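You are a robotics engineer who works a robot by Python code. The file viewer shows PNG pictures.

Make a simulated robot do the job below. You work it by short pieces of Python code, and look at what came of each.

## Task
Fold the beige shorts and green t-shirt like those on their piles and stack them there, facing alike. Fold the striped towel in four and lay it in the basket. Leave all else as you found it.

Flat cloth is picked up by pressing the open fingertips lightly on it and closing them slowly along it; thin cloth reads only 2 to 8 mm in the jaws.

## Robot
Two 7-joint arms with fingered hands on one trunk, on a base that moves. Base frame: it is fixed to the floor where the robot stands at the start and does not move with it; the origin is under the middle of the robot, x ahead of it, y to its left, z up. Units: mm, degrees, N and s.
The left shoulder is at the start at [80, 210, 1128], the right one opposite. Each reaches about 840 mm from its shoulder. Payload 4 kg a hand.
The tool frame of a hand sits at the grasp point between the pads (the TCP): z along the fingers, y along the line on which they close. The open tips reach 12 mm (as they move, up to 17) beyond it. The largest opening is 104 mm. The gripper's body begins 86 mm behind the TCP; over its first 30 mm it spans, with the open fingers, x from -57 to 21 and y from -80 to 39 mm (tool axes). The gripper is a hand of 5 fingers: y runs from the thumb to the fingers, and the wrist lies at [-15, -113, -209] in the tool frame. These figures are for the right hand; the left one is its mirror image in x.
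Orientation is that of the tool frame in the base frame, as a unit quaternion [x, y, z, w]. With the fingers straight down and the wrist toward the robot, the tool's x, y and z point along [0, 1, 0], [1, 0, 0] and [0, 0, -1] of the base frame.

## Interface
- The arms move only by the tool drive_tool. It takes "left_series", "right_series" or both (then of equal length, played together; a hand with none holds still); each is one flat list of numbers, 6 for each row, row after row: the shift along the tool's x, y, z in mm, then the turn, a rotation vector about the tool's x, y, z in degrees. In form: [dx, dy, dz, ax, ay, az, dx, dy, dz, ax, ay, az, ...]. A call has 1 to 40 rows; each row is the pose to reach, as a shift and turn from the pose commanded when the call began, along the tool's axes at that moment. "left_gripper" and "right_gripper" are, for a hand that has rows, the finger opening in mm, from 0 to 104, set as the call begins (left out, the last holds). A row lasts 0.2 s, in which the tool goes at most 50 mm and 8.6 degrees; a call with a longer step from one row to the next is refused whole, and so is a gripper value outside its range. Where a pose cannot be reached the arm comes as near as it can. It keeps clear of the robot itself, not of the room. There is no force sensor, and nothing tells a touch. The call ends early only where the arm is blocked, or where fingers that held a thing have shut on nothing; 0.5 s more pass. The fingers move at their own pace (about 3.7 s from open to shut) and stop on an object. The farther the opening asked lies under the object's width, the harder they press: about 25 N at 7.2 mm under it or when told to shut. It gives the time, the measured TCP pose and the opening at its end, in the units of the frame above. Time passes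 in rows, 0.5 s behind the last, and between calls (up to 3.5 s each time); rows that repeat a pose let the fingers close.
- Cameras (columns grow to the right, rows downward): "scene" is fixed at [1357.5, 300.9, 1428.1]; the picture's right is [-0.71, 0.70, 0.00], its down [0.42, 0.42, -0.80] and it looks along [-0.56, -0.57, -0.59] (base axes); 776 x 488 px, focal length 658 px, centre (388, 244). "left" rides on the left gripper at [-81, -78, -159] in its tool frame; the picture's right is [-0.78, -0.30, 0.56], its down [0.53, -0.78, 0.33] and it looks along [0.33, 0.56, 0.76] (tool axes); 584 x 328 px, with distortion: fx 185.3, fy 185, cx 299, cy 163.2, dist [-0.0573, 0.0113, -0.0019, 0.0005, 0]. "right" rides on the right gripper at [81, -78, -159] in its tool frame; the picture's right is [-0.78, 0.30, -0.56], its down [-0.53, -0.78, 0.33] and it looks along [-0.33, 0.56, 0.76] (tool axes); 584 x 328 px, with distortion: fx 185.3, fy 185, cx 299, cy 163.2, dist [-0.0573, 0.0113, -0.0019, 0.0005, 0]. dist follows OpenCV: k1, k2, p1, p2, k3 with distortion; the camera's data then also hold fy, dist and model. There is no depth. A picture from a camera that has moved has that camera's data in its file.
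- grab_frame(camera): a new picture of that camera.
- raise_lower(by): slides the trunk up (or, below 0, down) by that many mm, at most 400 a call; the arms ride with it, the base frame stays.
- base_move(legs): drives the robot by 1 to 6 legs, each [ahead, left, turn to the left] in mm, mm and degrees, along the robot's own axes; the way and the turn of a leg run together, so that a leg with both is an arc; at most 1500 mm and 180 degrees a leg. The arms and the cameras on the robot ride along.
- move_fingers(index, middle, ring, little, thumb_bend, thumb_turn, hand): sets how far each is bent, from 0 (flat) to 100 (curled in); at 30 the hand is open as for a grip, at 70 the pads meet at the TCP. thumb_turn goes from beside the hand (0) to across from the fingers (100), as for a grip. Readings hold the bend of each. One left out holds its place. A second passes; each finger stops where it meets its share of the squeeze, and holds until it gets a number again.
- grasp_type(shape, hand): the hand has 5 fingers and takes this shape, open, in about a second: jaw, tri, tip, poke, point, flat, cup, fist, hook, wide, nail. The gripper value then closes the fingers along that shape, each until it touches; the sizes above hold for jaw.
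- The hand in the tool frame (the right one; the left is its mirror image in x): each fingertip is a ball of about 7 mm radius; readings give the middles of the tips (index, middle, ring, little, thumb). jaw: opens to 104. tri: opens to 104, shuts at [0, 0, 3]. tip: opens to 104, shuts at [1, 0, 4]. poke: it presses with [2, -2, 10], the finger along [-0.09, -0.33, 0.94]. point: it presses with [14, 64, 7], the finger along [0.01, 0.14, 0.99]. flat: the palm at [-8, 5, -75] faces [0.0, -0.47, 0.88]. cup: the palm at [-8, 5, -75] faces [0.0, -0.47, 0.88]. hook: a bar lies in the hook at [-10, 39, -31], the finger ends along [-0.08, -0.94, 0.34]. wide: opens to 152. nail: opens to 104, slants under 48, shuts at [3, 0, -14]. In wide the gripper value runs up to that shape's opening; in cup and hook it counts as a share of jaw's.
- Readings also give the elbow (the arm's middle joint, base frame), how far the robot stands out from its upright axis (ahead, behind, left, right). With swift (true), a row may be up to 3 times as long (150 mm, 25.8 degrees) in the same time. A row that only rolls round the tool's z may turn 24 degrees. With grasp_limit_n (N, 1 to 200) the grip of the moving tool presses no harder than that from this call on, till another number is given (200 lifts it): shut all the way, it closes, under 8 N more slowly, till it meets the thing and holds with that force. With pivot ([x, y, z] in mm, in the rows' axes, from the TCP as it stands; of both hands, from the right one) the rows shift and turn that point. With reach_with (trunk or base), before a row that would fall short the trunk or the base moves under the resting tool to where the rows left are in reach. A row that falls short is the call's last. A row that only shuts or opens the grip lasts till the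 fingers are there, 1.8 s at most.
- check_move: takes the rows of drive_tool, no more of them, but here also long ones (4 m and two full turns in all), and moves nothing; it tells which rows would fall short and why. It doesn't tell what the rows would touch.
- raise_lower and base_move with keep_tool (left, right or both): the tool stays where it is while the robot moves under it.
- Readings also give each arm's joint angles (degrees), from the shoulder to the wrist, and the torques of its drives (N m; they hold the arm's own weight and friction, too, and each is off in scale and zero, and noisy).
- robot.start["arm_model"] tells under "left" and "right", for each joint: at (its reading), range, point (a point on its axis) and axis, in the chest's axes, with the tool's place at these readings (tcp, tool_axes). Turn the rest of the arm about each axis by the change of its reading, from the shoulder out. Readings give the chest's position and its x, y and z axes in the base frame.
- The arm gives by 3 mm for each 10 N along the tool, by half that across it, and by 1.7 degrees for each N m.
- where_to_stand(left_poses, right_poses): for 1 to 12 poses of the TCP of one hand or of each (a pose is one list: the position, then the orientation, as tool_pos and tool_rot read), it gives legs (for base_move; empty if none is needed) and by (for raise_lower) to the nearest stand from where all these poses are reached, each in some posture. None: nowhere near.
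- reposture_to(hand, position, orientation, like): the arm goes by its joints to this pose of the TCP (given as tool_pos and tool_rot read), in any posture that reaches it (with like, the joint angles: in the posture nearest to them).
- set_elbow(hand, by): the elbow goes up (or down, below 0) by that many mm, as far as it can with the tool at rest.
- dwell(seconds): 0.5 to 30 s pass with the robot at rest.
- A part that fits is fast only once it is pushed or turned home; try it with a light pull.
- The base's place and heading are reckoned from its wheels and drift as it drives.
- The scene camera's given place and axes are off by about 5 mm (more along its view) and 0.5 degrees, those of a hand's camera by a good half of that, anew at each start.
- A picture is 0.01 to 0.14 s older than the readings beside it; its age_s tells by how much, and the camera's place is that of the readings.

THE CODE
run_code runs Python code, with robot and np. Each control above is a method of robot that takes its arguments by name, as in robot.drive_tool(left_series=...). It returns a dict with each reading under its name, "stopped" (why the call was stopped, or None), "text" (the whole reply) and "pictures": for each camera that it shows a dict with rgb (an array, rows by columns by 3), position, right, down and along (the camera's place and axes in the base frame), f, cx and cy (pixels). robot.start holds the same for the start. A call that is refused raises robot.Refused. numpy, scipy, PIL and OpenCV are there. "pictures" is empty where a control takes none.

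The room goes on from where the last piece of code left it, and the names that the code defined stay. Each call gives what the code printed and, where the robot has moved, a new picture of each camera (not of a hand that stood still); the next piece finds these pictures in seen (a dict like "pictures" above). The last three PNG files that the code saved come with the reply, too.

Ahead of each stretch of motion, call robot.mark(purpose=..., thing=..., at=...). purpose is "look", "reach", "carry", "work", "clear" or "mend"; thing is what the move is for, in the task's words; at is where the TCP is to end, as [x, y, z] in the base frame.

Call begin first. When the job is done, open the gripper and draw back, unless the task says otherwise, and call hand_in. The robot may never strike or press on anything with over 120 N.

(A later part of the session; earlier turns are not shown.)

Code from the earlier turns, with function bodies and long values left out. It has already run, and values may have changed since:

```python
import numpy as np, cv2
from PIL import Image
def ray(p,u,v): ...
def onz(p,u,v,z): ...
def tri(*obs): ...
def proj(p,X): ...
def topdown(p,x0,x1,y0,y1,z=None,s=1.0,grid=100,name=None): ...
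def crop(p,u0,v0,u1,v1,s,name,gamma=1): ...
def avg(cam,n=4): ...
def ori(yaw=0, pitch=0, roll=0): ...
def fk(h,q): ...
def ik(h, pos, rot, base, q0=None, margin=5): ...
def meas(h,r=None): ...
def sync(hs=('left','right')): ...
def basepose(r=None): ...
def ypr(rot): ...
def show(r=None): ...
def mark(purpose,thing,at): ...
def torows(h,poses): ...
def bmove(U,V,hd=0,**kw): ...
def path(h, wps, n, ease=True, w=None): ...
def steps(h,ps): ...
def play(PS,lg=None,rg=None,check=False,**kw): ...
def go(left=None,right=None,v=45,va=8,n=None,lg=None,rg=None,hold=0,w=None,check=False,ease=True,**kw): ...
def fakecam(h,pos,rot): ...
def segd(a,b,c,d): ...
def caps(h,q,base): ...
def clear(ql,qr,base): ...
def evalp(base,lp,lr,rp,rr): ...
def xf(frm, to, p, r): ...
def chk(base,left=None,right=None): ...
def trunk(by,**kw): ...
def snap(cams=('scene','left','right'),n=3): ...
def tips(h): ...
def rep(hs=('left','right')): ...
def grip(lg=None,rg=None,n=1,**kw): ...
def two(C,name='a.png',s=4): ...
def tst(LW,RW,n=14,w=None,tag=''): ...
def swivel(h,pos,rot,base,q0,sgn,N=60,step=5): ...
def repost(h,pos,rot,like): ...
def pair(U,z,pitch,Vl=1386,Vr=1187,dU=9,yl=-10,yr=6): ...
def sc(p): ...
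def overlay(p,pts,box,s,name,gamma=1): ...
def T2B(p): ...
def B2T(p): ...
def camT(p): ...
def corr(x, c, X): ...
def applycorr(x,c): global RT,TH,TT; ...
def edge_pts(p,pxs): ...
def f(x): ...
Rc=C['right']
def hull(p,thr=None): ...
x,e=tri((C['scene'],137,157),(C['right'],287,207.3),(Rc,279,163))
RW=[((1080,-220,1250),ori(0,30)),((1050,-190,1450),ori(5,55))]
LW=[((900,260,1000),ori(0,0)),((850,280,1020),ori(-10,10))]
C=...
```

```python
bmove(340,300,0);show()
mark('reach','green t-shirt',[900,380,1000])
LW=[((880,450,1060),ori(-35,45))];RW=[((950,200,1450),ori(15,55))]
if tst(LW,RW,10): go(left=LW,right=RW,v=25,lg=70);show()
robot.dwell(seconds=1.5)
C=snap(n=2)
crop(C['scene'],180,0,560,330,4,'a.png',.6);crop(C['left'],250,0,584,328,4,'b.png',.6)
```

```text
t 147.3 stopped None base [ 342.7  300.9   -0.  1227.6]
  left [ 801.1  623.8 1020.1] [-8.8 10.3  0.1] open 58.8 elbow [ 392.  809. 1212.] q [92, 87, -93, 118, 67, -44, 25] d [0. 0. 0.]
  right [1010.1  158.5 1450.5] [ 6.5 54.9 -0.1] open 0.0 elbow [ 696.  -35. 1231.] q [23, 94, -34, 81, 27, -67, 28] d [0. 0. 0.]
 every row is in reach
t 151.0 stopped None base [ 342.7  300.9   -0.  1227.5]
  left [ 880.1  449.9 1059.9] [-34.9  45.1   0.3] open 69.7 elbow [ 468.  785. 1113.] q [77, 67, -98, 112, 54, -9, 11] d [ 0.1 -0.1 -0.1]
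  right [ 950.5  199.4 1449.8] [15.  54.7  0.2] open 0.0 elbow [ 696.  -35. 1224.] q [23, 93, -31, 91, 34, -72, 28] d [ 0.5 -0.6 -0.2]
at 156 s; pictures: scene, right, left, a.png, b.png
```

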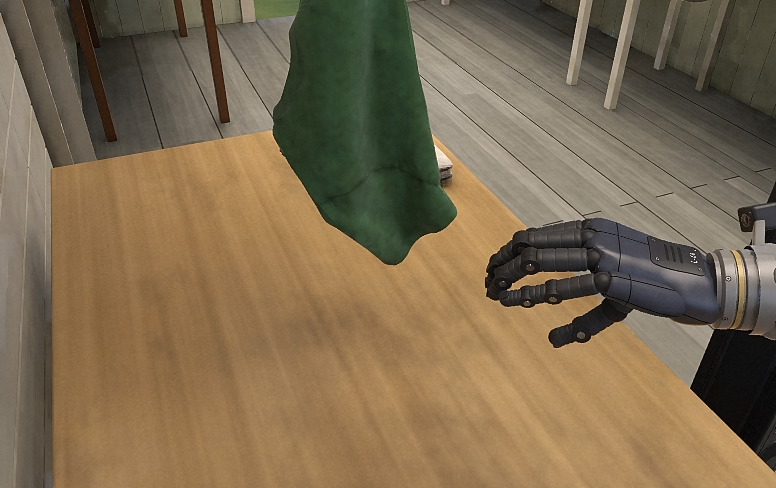

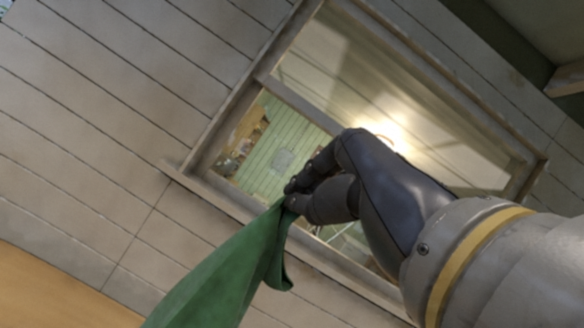

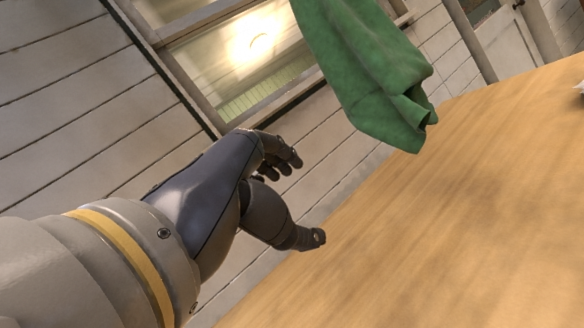

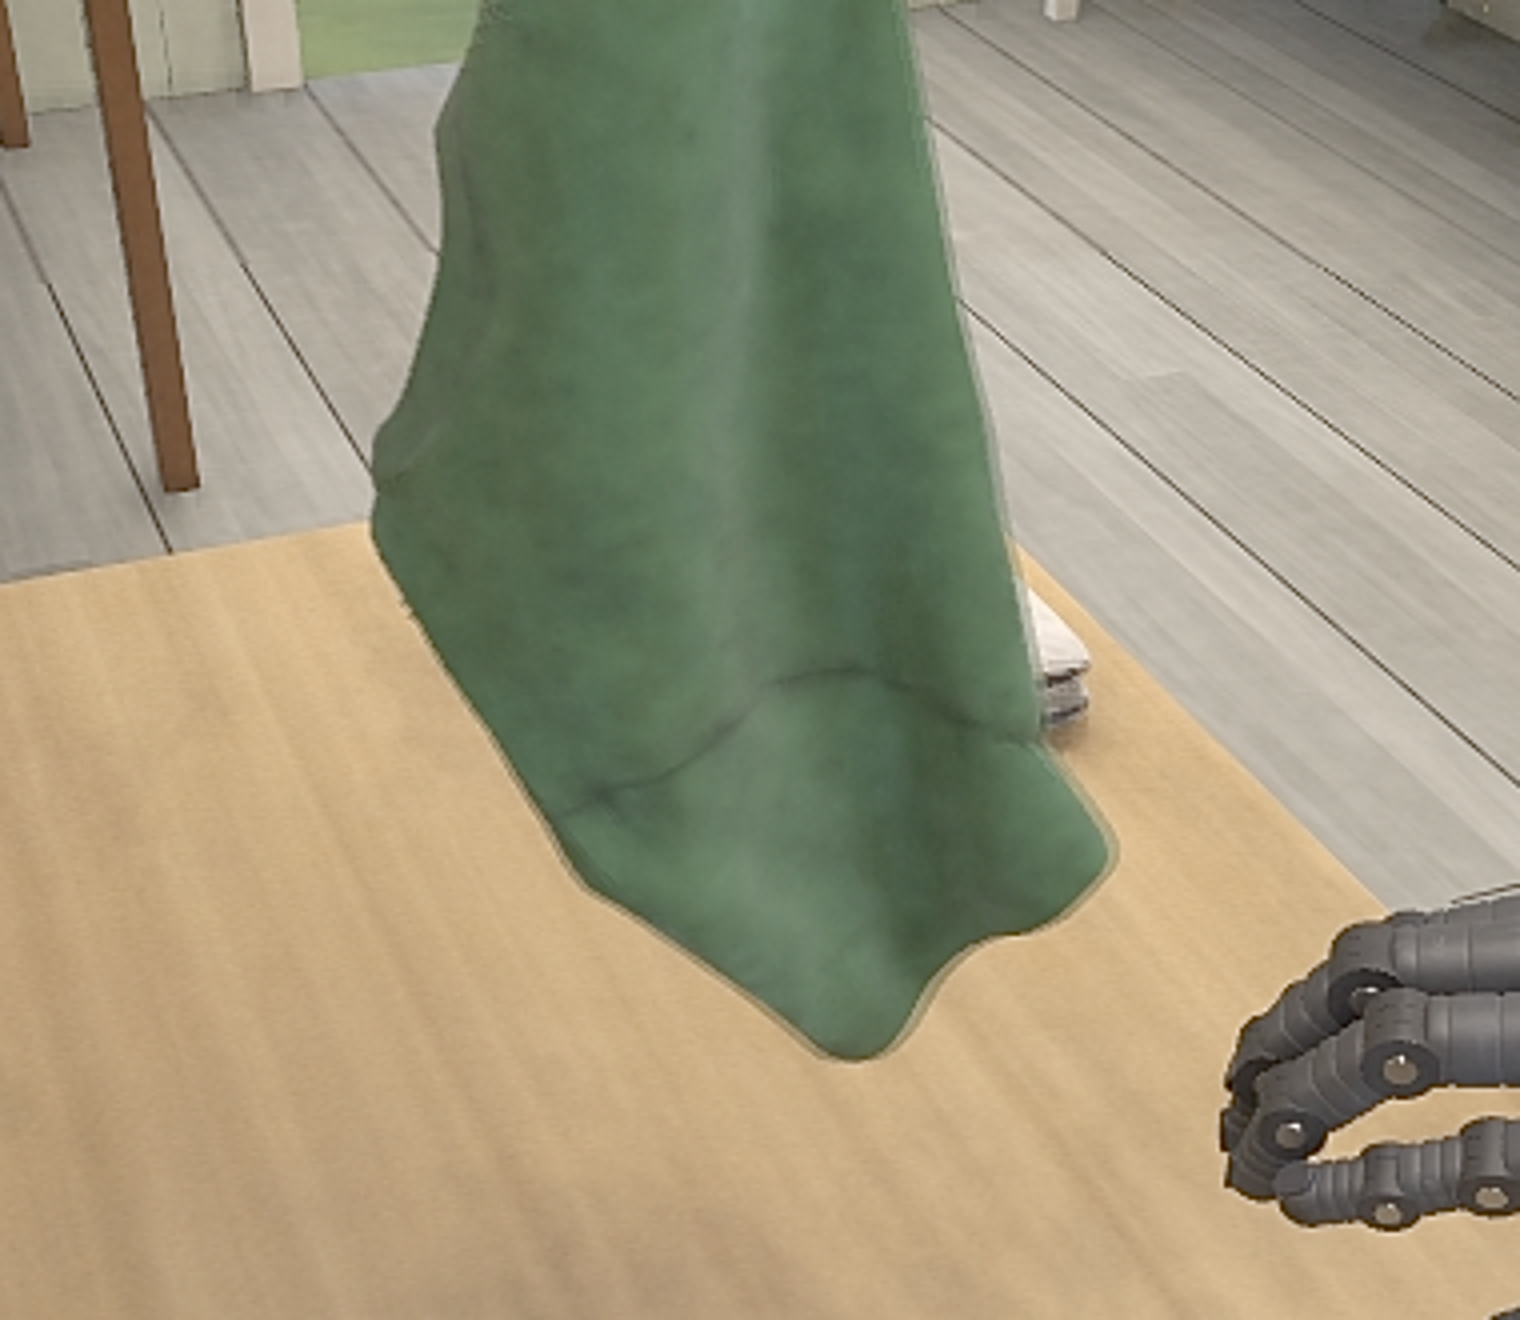

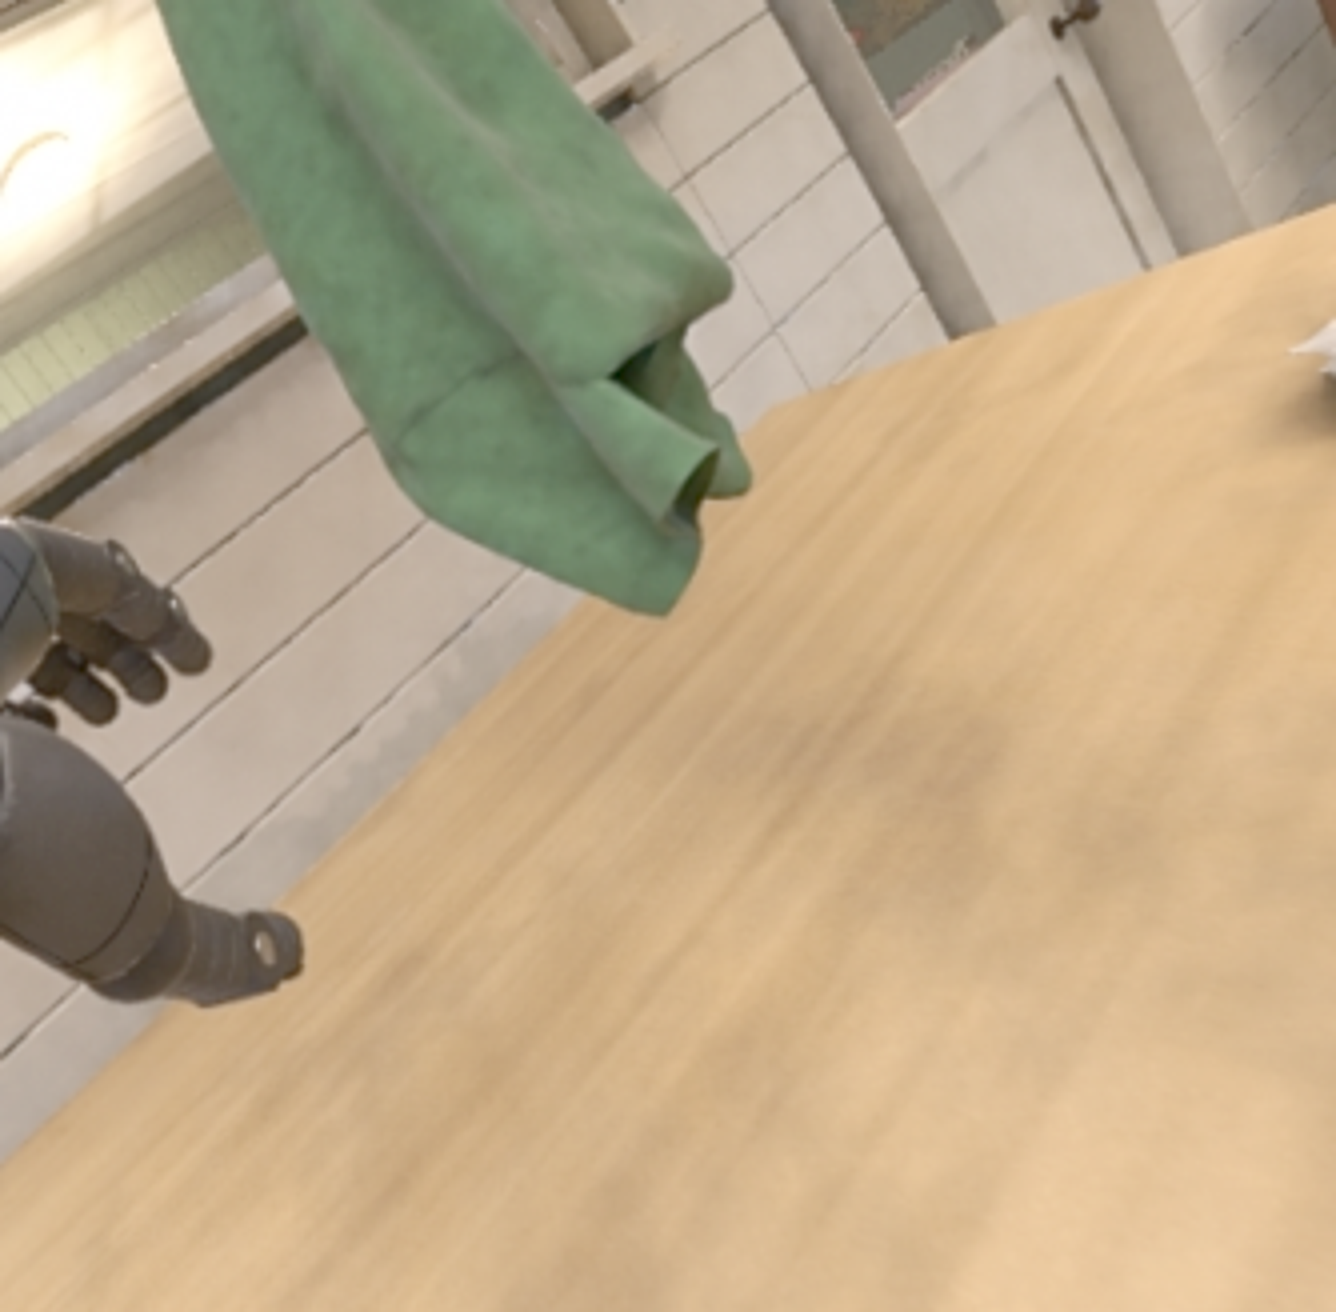

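```python
C=snap(('scene','left'),1);Sc,Lc=C['scene'],C['left']
for n,a,b_ in[('sleeve tip',(392.5,264),(416,153)),('shoulder',(320,207),(349,114)),('bend',(327,221),(357.5,129))]:
    x,e=tri((Sc,*a),(Lc,*b_));print(n,x.round(),np.round(e,1))
for y,pi in[(75,40),(90,30),(90,45),(100,20)]:
    tst(None,[((950,200,1350),ori(y,pi))],14,tag=(y,pi))
```

```text
sleeve tip [921. 253. 973.] [0.2 0.2]
shoulder [1002.  261. 1079.] [3.9 3.9]
bend [ 997.  263. 1053.] [3.8 3.8]
(75, 40) every row is in reach
(90, 30) every row is in reach
(90, 45) every row is in reach
(100, 20) right hand would fall short: row 12, 13, 14 (row 12: the arm is stretched; short by 8.0 mm and 7.0 degrees; the last pose is in reach with the trunk moved by 150.0 mm; wi
at 156 s; pictures: scene
```

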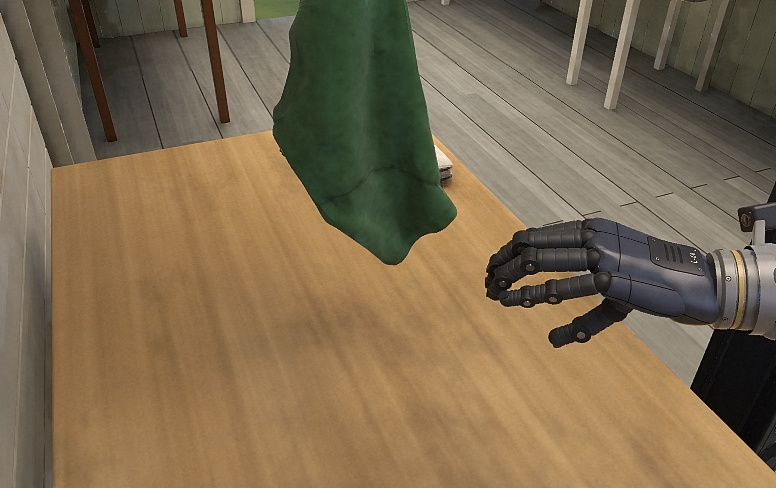

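```python
LW=[((880,500,1150),ori(-15,10,-70))];RW=[((950,170,1335),ori(95,45))]
if tst(LW,RW,16): go(left=LW,right=RW,n=16);show()
robot.dwell(seconds=1.5)
C=snap(n=1)
crop(C['scene'],180,0,560,380,3.6,'a.png',.6);crop(C['left'],250,0,584,328,4,'b.png',.6)
```

```text
every row is in reach
t 160.7 stopped None base [ 342.7  300.9   -0.  1227.4]
  left [ 880.3  499.4 1150.3] [-14.9   9.9 -69.9] open 69.7 elbow [ 539.  733. 1062.] q [59, 59, -53, 77, 119, -72, 7] d [ 0.3 -0.6  0.3]
  right [ 951.6  170.1 1337.5] [93.3 45.3 -0.2] open 0.0 elbow [ 706.    6. 1288.] q [16, 105, -14, 4, 103, -109, -72] d [1.6 0.1 2.5]
at 164 s; pictures: scene, right, left, a.png, b.png
```

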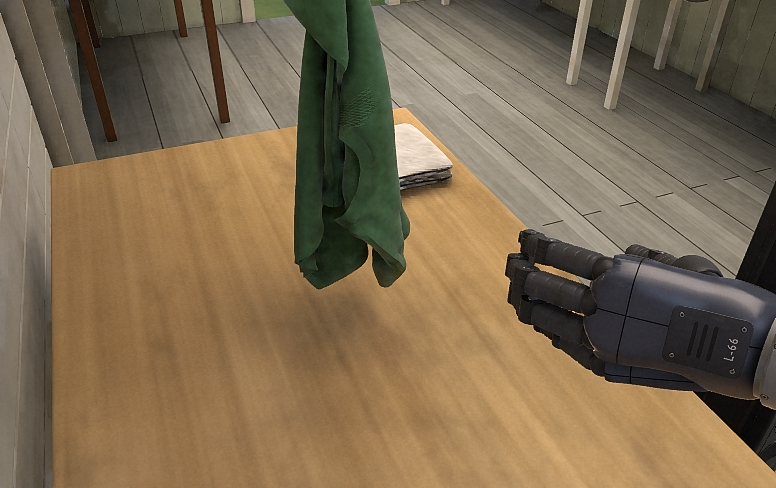

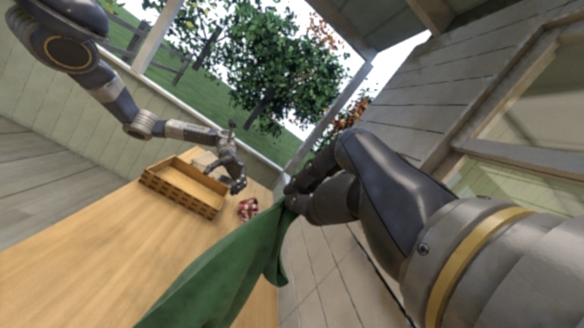

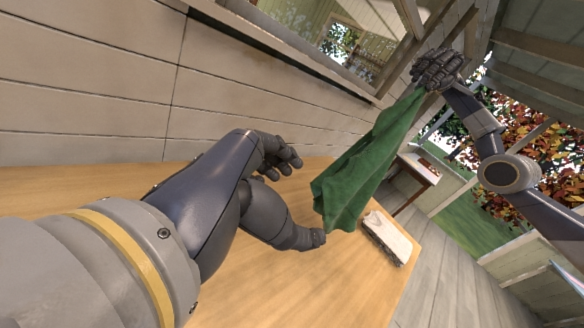

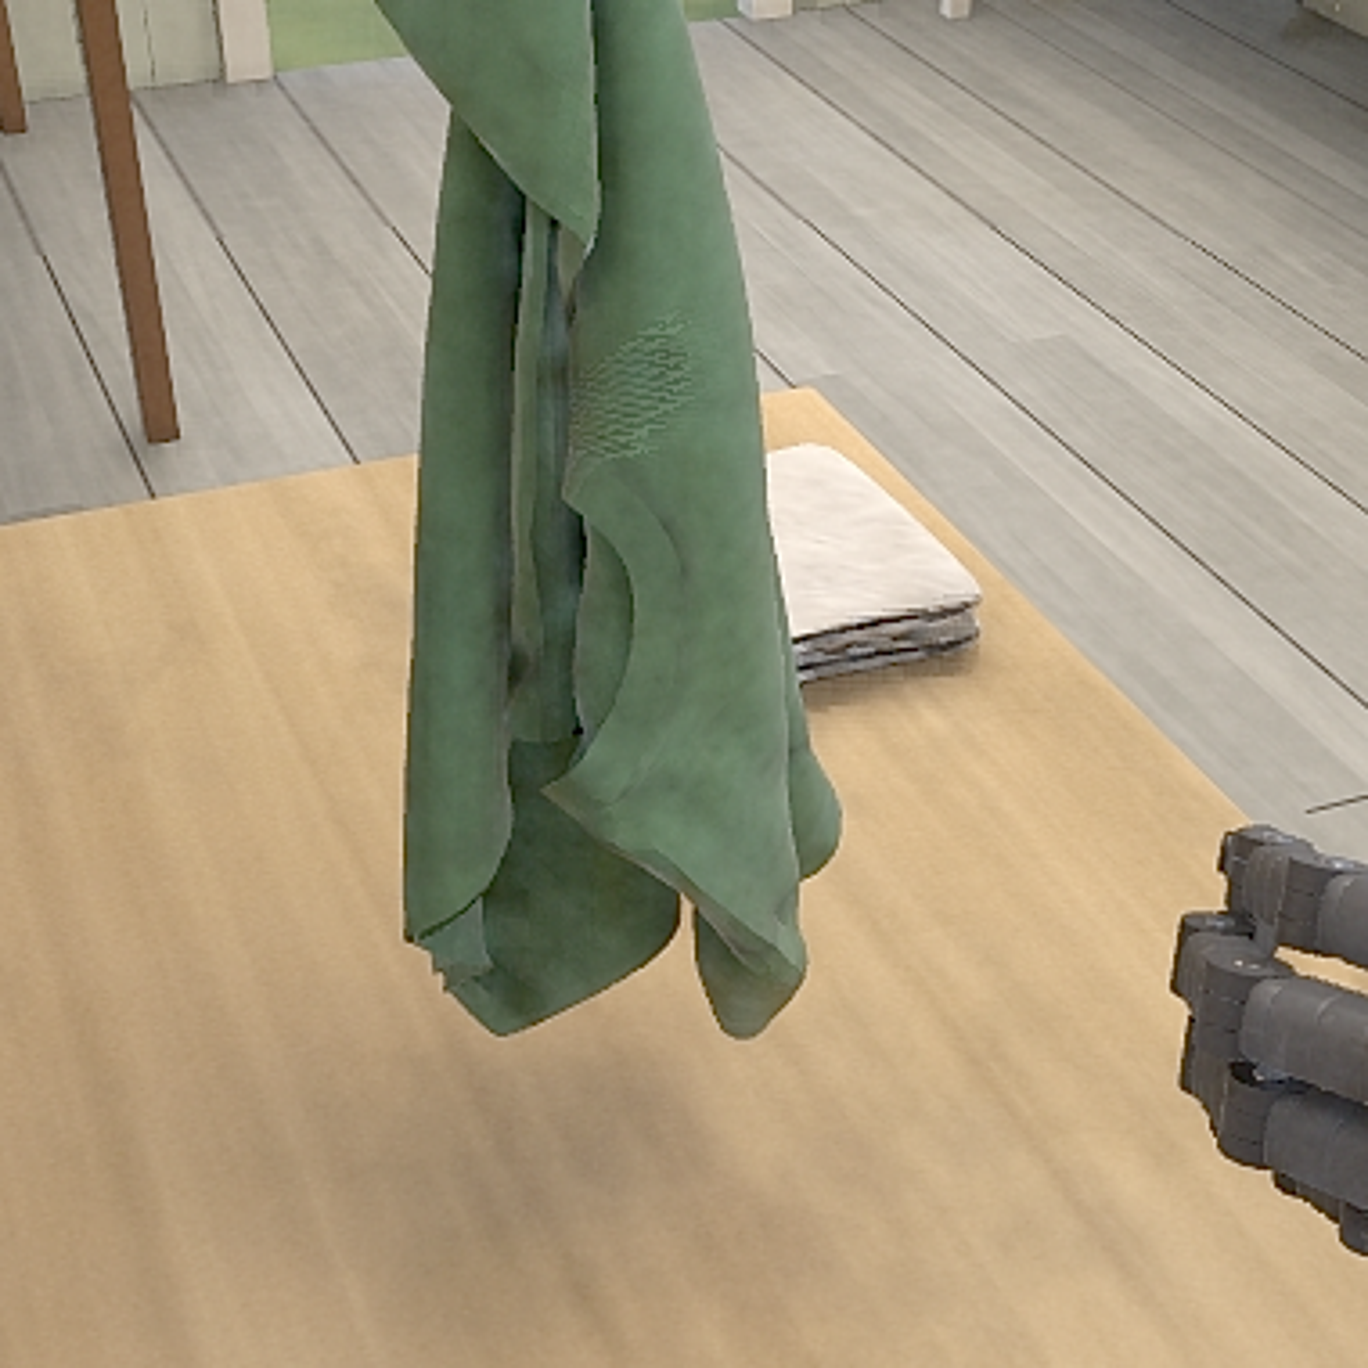

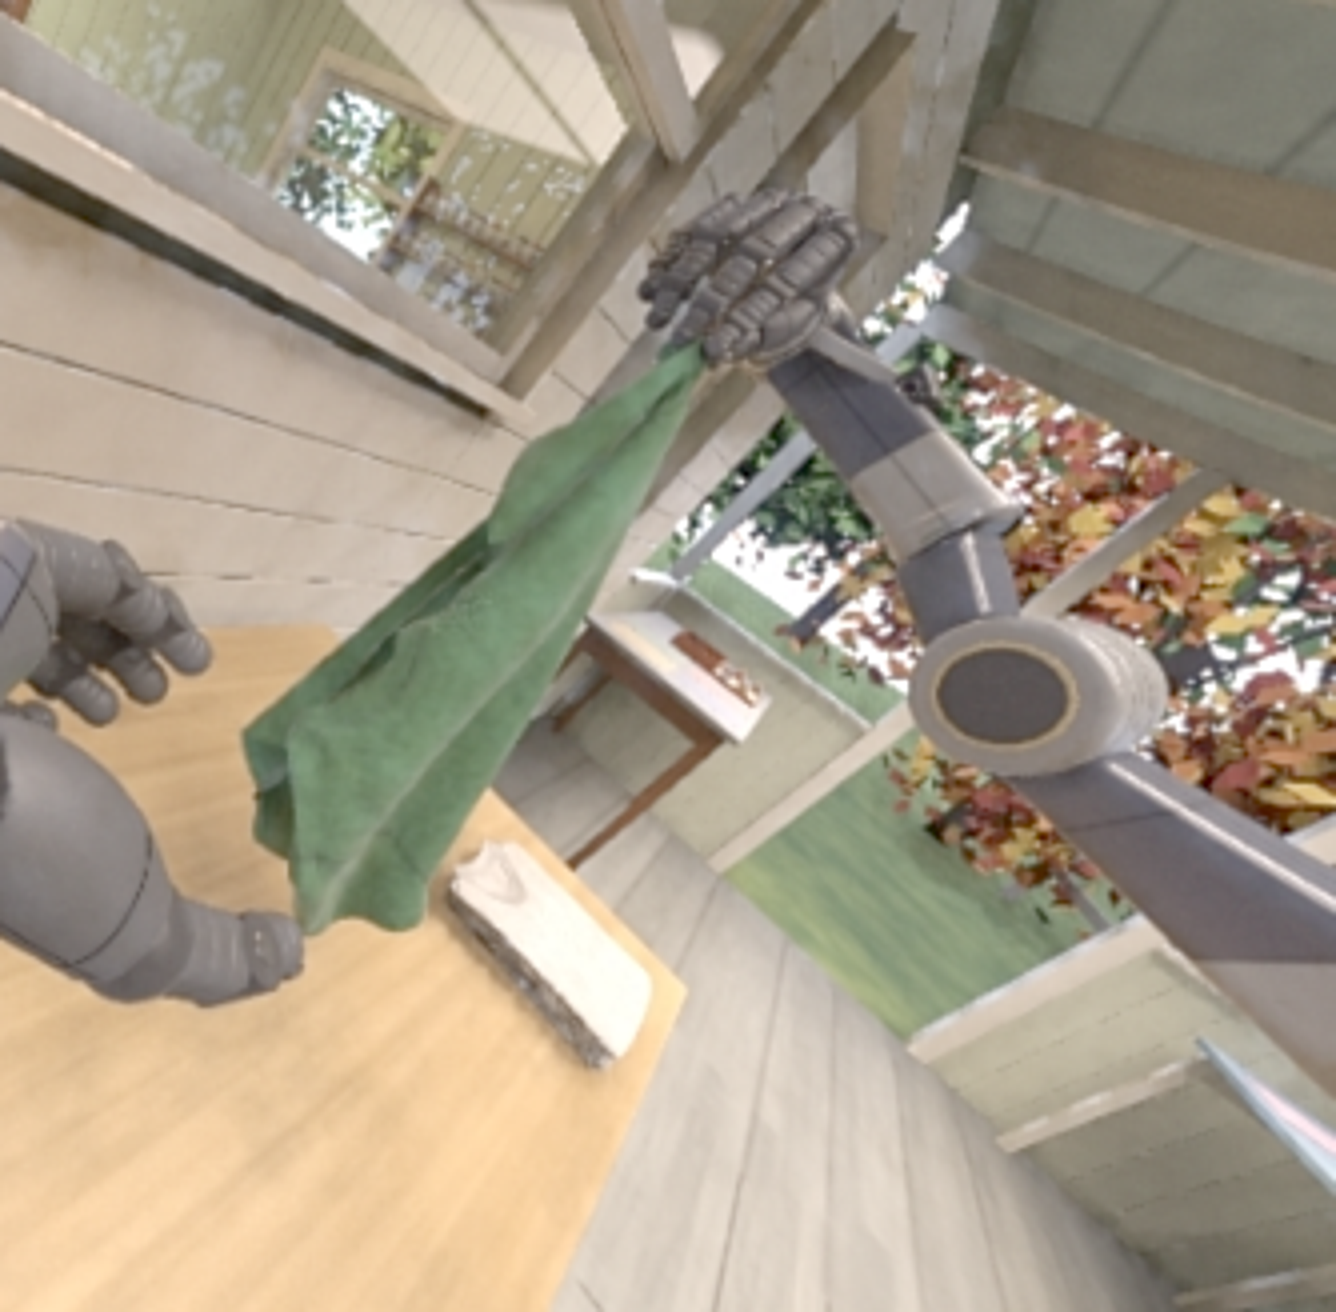

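```python
C=snap(('scene','left'),2);Sc,Lc=C['scene'],C['left']
def zs(u,v,u0,v0,s): return (u0+u/s-.5,v0+v/s-.5)
pts={}
for n,a,b_ in[('collar low',(543,790),(290,728)),('collar up',(565,495),(392,632)),('upper shoulder',(592,240),(492,542)),('tip',(745,1037),(308,932)),('underarm',(838,840),(420,915))]:
    x,e=tri((Sc,*zs(*a,180,0,3.6)),(Lc,*zs(*b_,250,0,4)));pts[n]=x;print(n,x.round(),np.round(e,1))
def epi(pa,uv,pb,zr,n=12):
    o,d=ray(pa,*uv);return np.array([o+d*(z-o[2])/d[2] for z in np.linspace(*zr,n)])
E=np.vstack([epi(Sc,zs(*a,180,0,3.6),Lc,(920,1060),15) for a in[(680,885),(790,975)]])
overlay(Lc,E,(295,140,385,245),12,'b.png',.6)
crop(Sc,300,150,430,300,9,'a.png',.5)
```

```text
collar low [ 982.  225. 1026.] [5.7 5.7]
collar up [ 970.  221. 1121.] [3.5 3.5]
upper shoulder [ 958.  220. 1196.] [0.2 0.2]
tip [892. 163. 864.] [4.6 4.6]
underarm [849. 147. 939.] [10.2 10.2]
at 164 s; pictures: b.png, a.png
```

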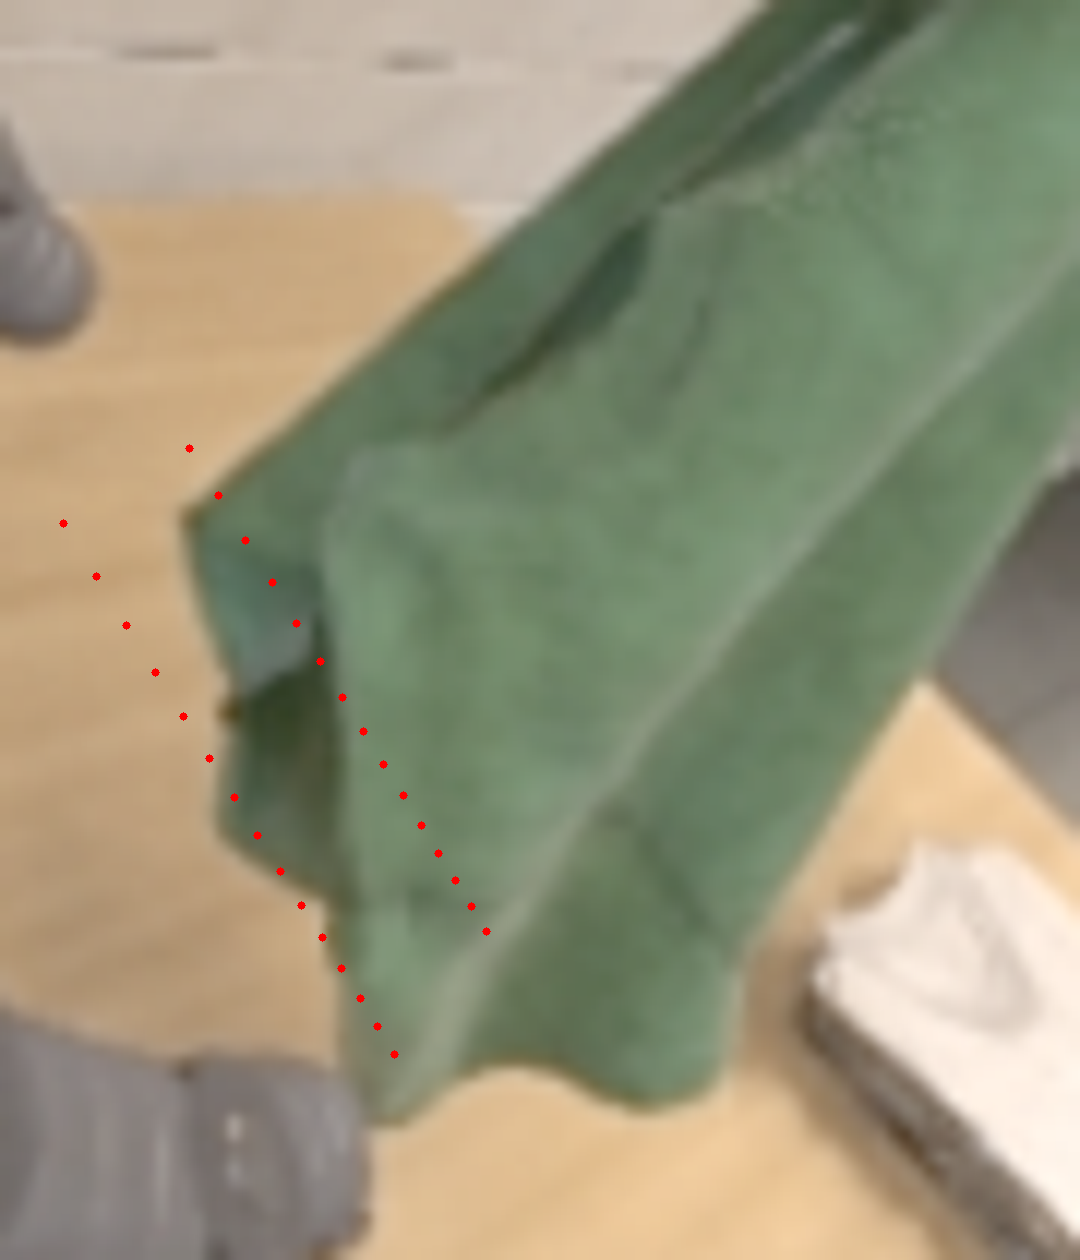

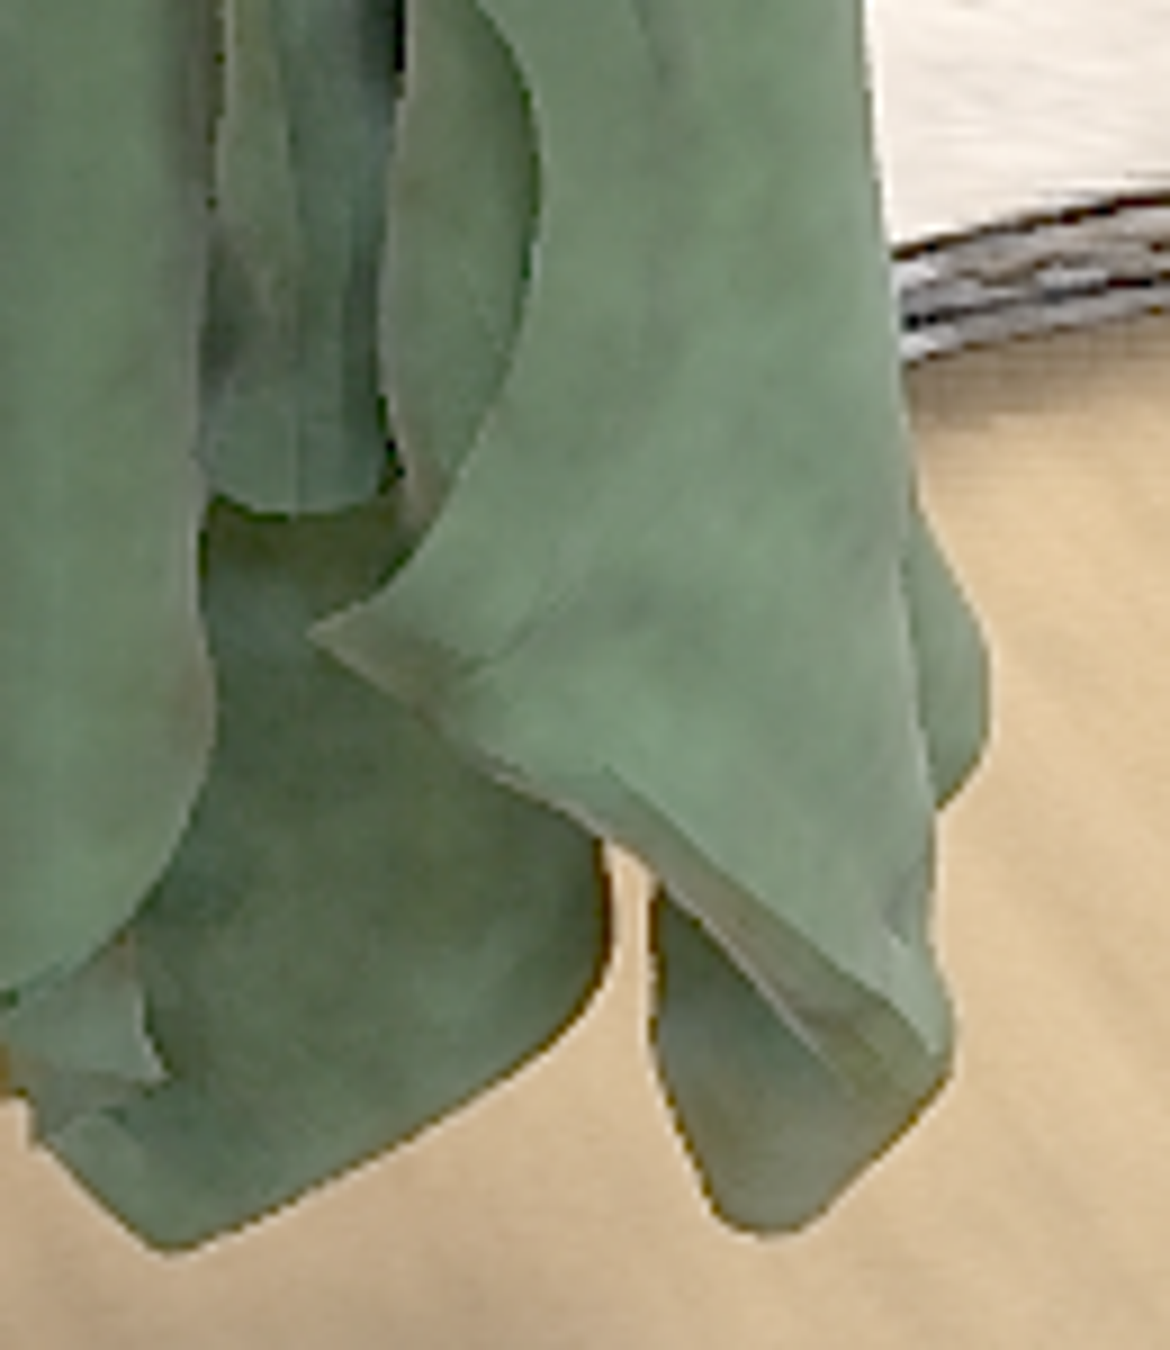

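```python
for z in(940,950,960,970): print(z,onz(Sc,404.5,267,z).round(),onz(Sc,388,261,z).round())
mark('reach','green t-shirt',[905,215,960])
LW=[((900,310,965),ori(-10,5,-70))]
if tst(LW,None,10): go(left=LW,v=35,lg=56);show()
C=snap(('scene','left'),2);Sc,Lc=C['scene'],C['left']
E=np.vstack([epi(Sc,uv,Lc,(920,1000),9) for uv in[(404.5,267)]])
overlay(Lc,E,(260,60,480,280),6,'b.png',.6)
crop(Sc,300,150,530,380,5,'a.png',.5)
```

```text
940 [894. 225. 940.] [908. 207. 940.]
950 [899. 237. 950.] [913. 219. 950.]
960 [904. 248. 960.] [918. 231. 960.]
970 [910. 260. 970.] [923. 242. 970.]
 every row is in reach
t 167.2 stopped None base [ 342.7  300.9   -0.  1227.6]
  left [900.9 309.7 966. ] [-10.1   4.9 -70.1] open 56.0 elbow [540. 643. 985.] q [43, 37, -66, 76, 102, -43, 2] d [ 0.9 -0.3  1. ]
  right [ 951.5  169.6 1337.6] [93.3 45.3 -0.2] open 0.0 elbow [ 706.    6. 1288.] q [16, 105, -14, 4, 103, -109, -72] d [ 1.5 -0.4  2.6]
at 170 s; pictures: scene, left, b.png, a.png
```

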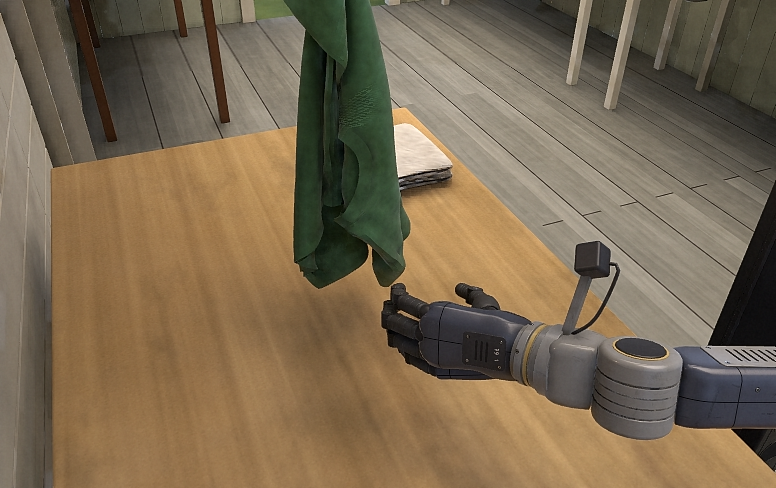

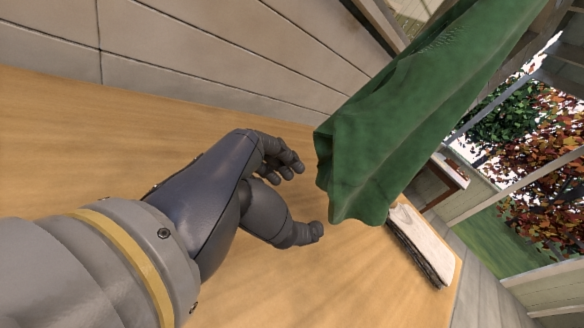

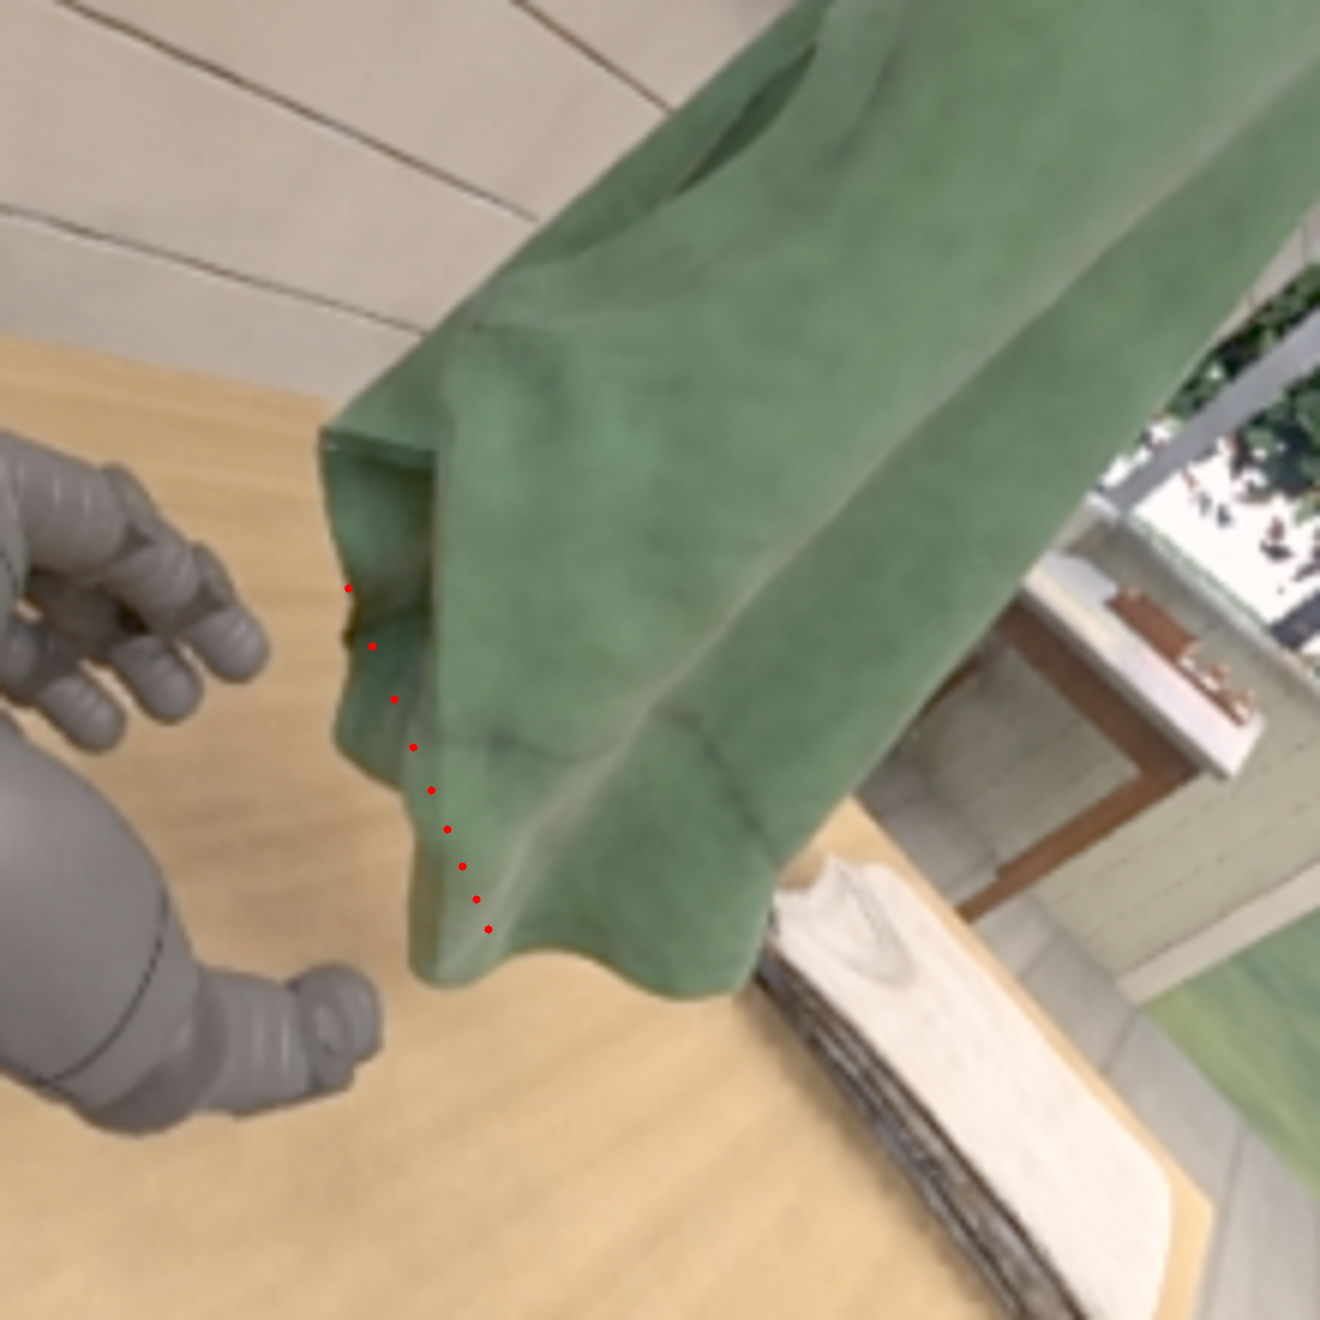

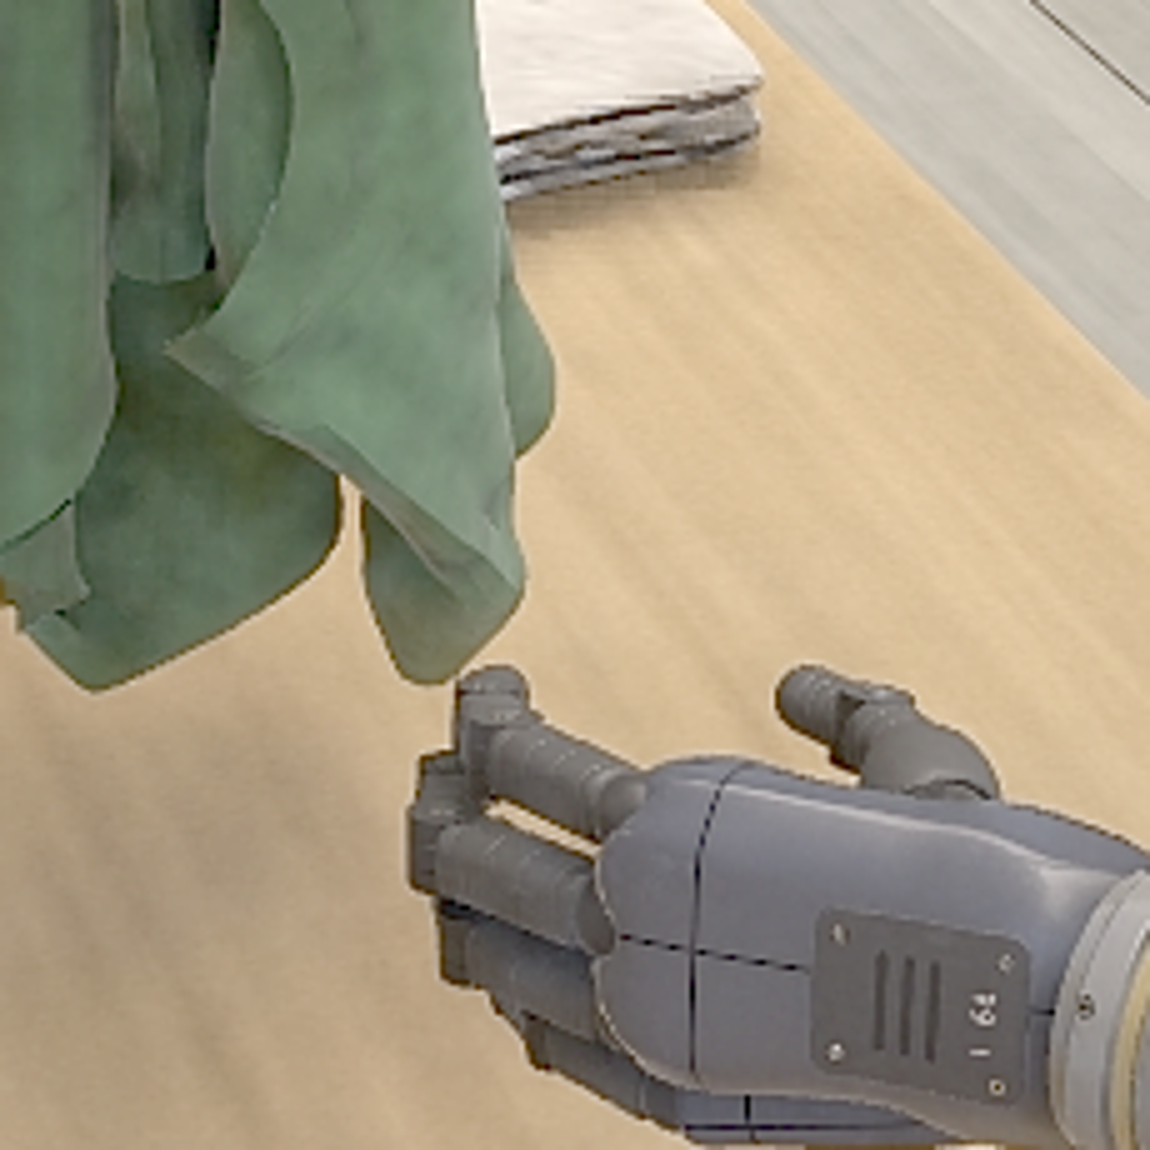

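```python
HIST=[]
def snap(cams=('scene','left','right'),n=3):
    c={k:camT(avg(k,n)) for k in cams};HIST.append(c);return c
Lp=fakecam('left',(880.3,499.4,1150.3),ori(-14.9,9.9,-69.9))
for n,a,b_ in[('seam top',(435,740),(362,905)),('seam kink',(500,742),(440,893)),('seam mid',(665,710),(612,800)),('underarm',(770,850),(735,945)),('tip',(450,985),(385,1125)),('collar seam',(455,330),(335,510))]:
    x,e=tri((Lc,*zs(*a,260,60,6)),(Lp,*zs(*b_,295,140,12)));print(n,x.round(),np.round(e,1),np.round(proj(Sc,x)))
overlay(Sc,np.vstack([tips('left'),epi(Lc,zs(435,740,260,60,6),Sc,(920,1000),9)]),(320,190,490,340),7,'a.png',.5)
```

```text
seam top [914. 241. 965.] [1.1 1.1] [394. 262.]
seam kink [909. 220. 967.] [2.5 2.5] [391. 249.]
seam mid [912. 132. 967.] [1.4 1.4] [362. 211.]
underarm [867. 116. 957.] [0.5 0.5] [390. 204.]
tip [891. 142. 852.] [1. 1.] [381. 282.]
collar seam [ 973.  247. 1032.] [0.1 0.1] [345. 229.]
at 170 s; pictures: a.png
```

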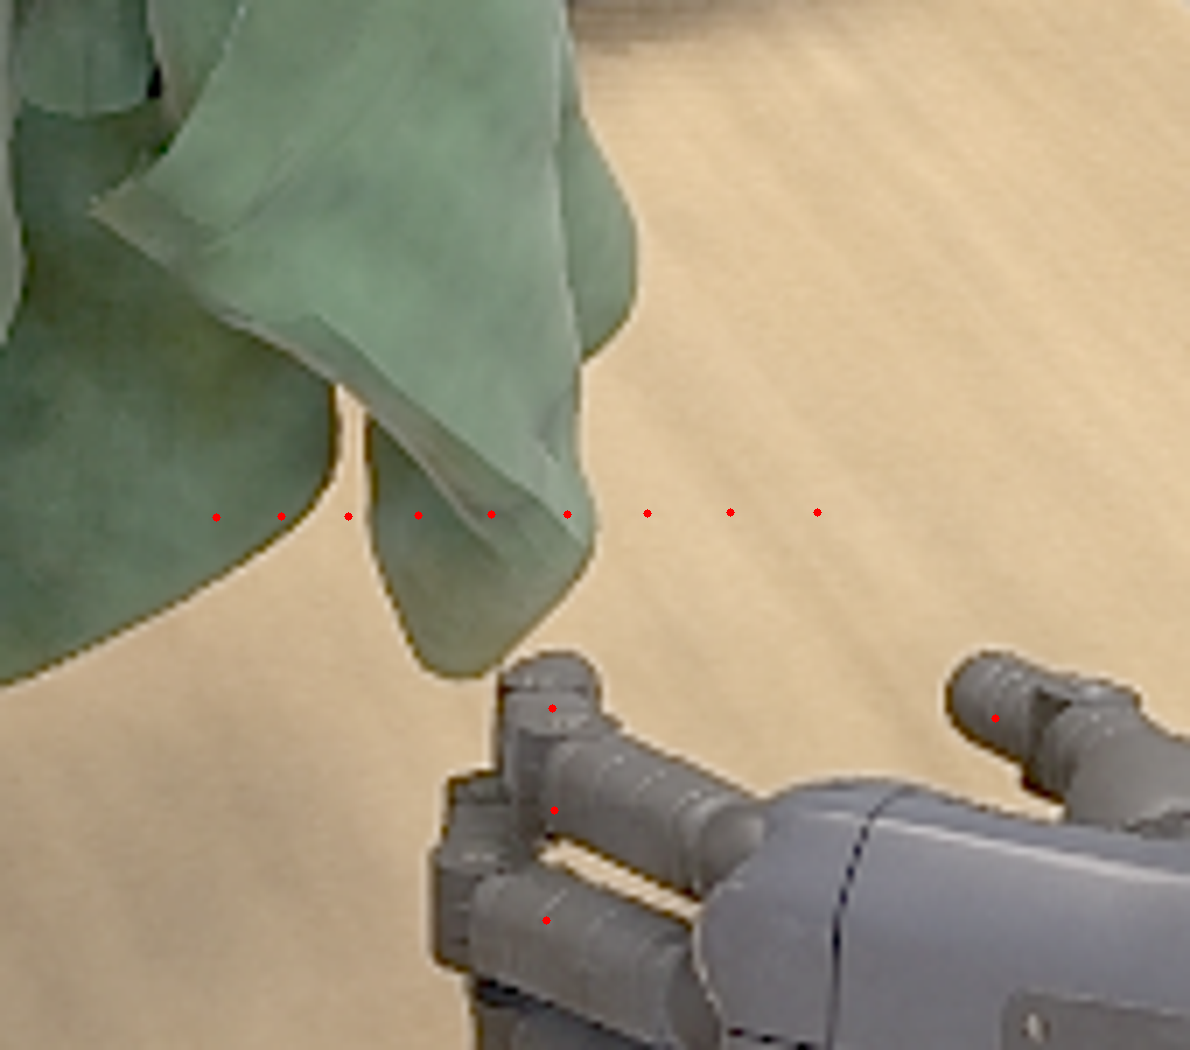

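```python
go(left=[((913,265,966),ori(-8,3,-70)),((912,219,964),ori(-5,0,-70))],v=22)
grip(lg=0,n=2);rep(['left'])
C=snap(('scene','left'),2);Sc,Lc=C['scene'],C['left']
crop(Lc,230,100,410,280,6,'b.png',.6)
crop(Sc,280,130,510,360,5,'a.png',.5)
```

```text
left cmd z 964.0 d [0.6 0.  0.7] open 0.0 tipz [962.8 945.9 932.6 922.1 955.5] bend [67.0, 70.0, 72.0, 72.0, 70.0, 100.0] tq [0.24, 9.74, 4.1, 5.22, 0.24, 0.85, -0.13]
at 176 s; pictures: scene, left, b.png, a.png
```

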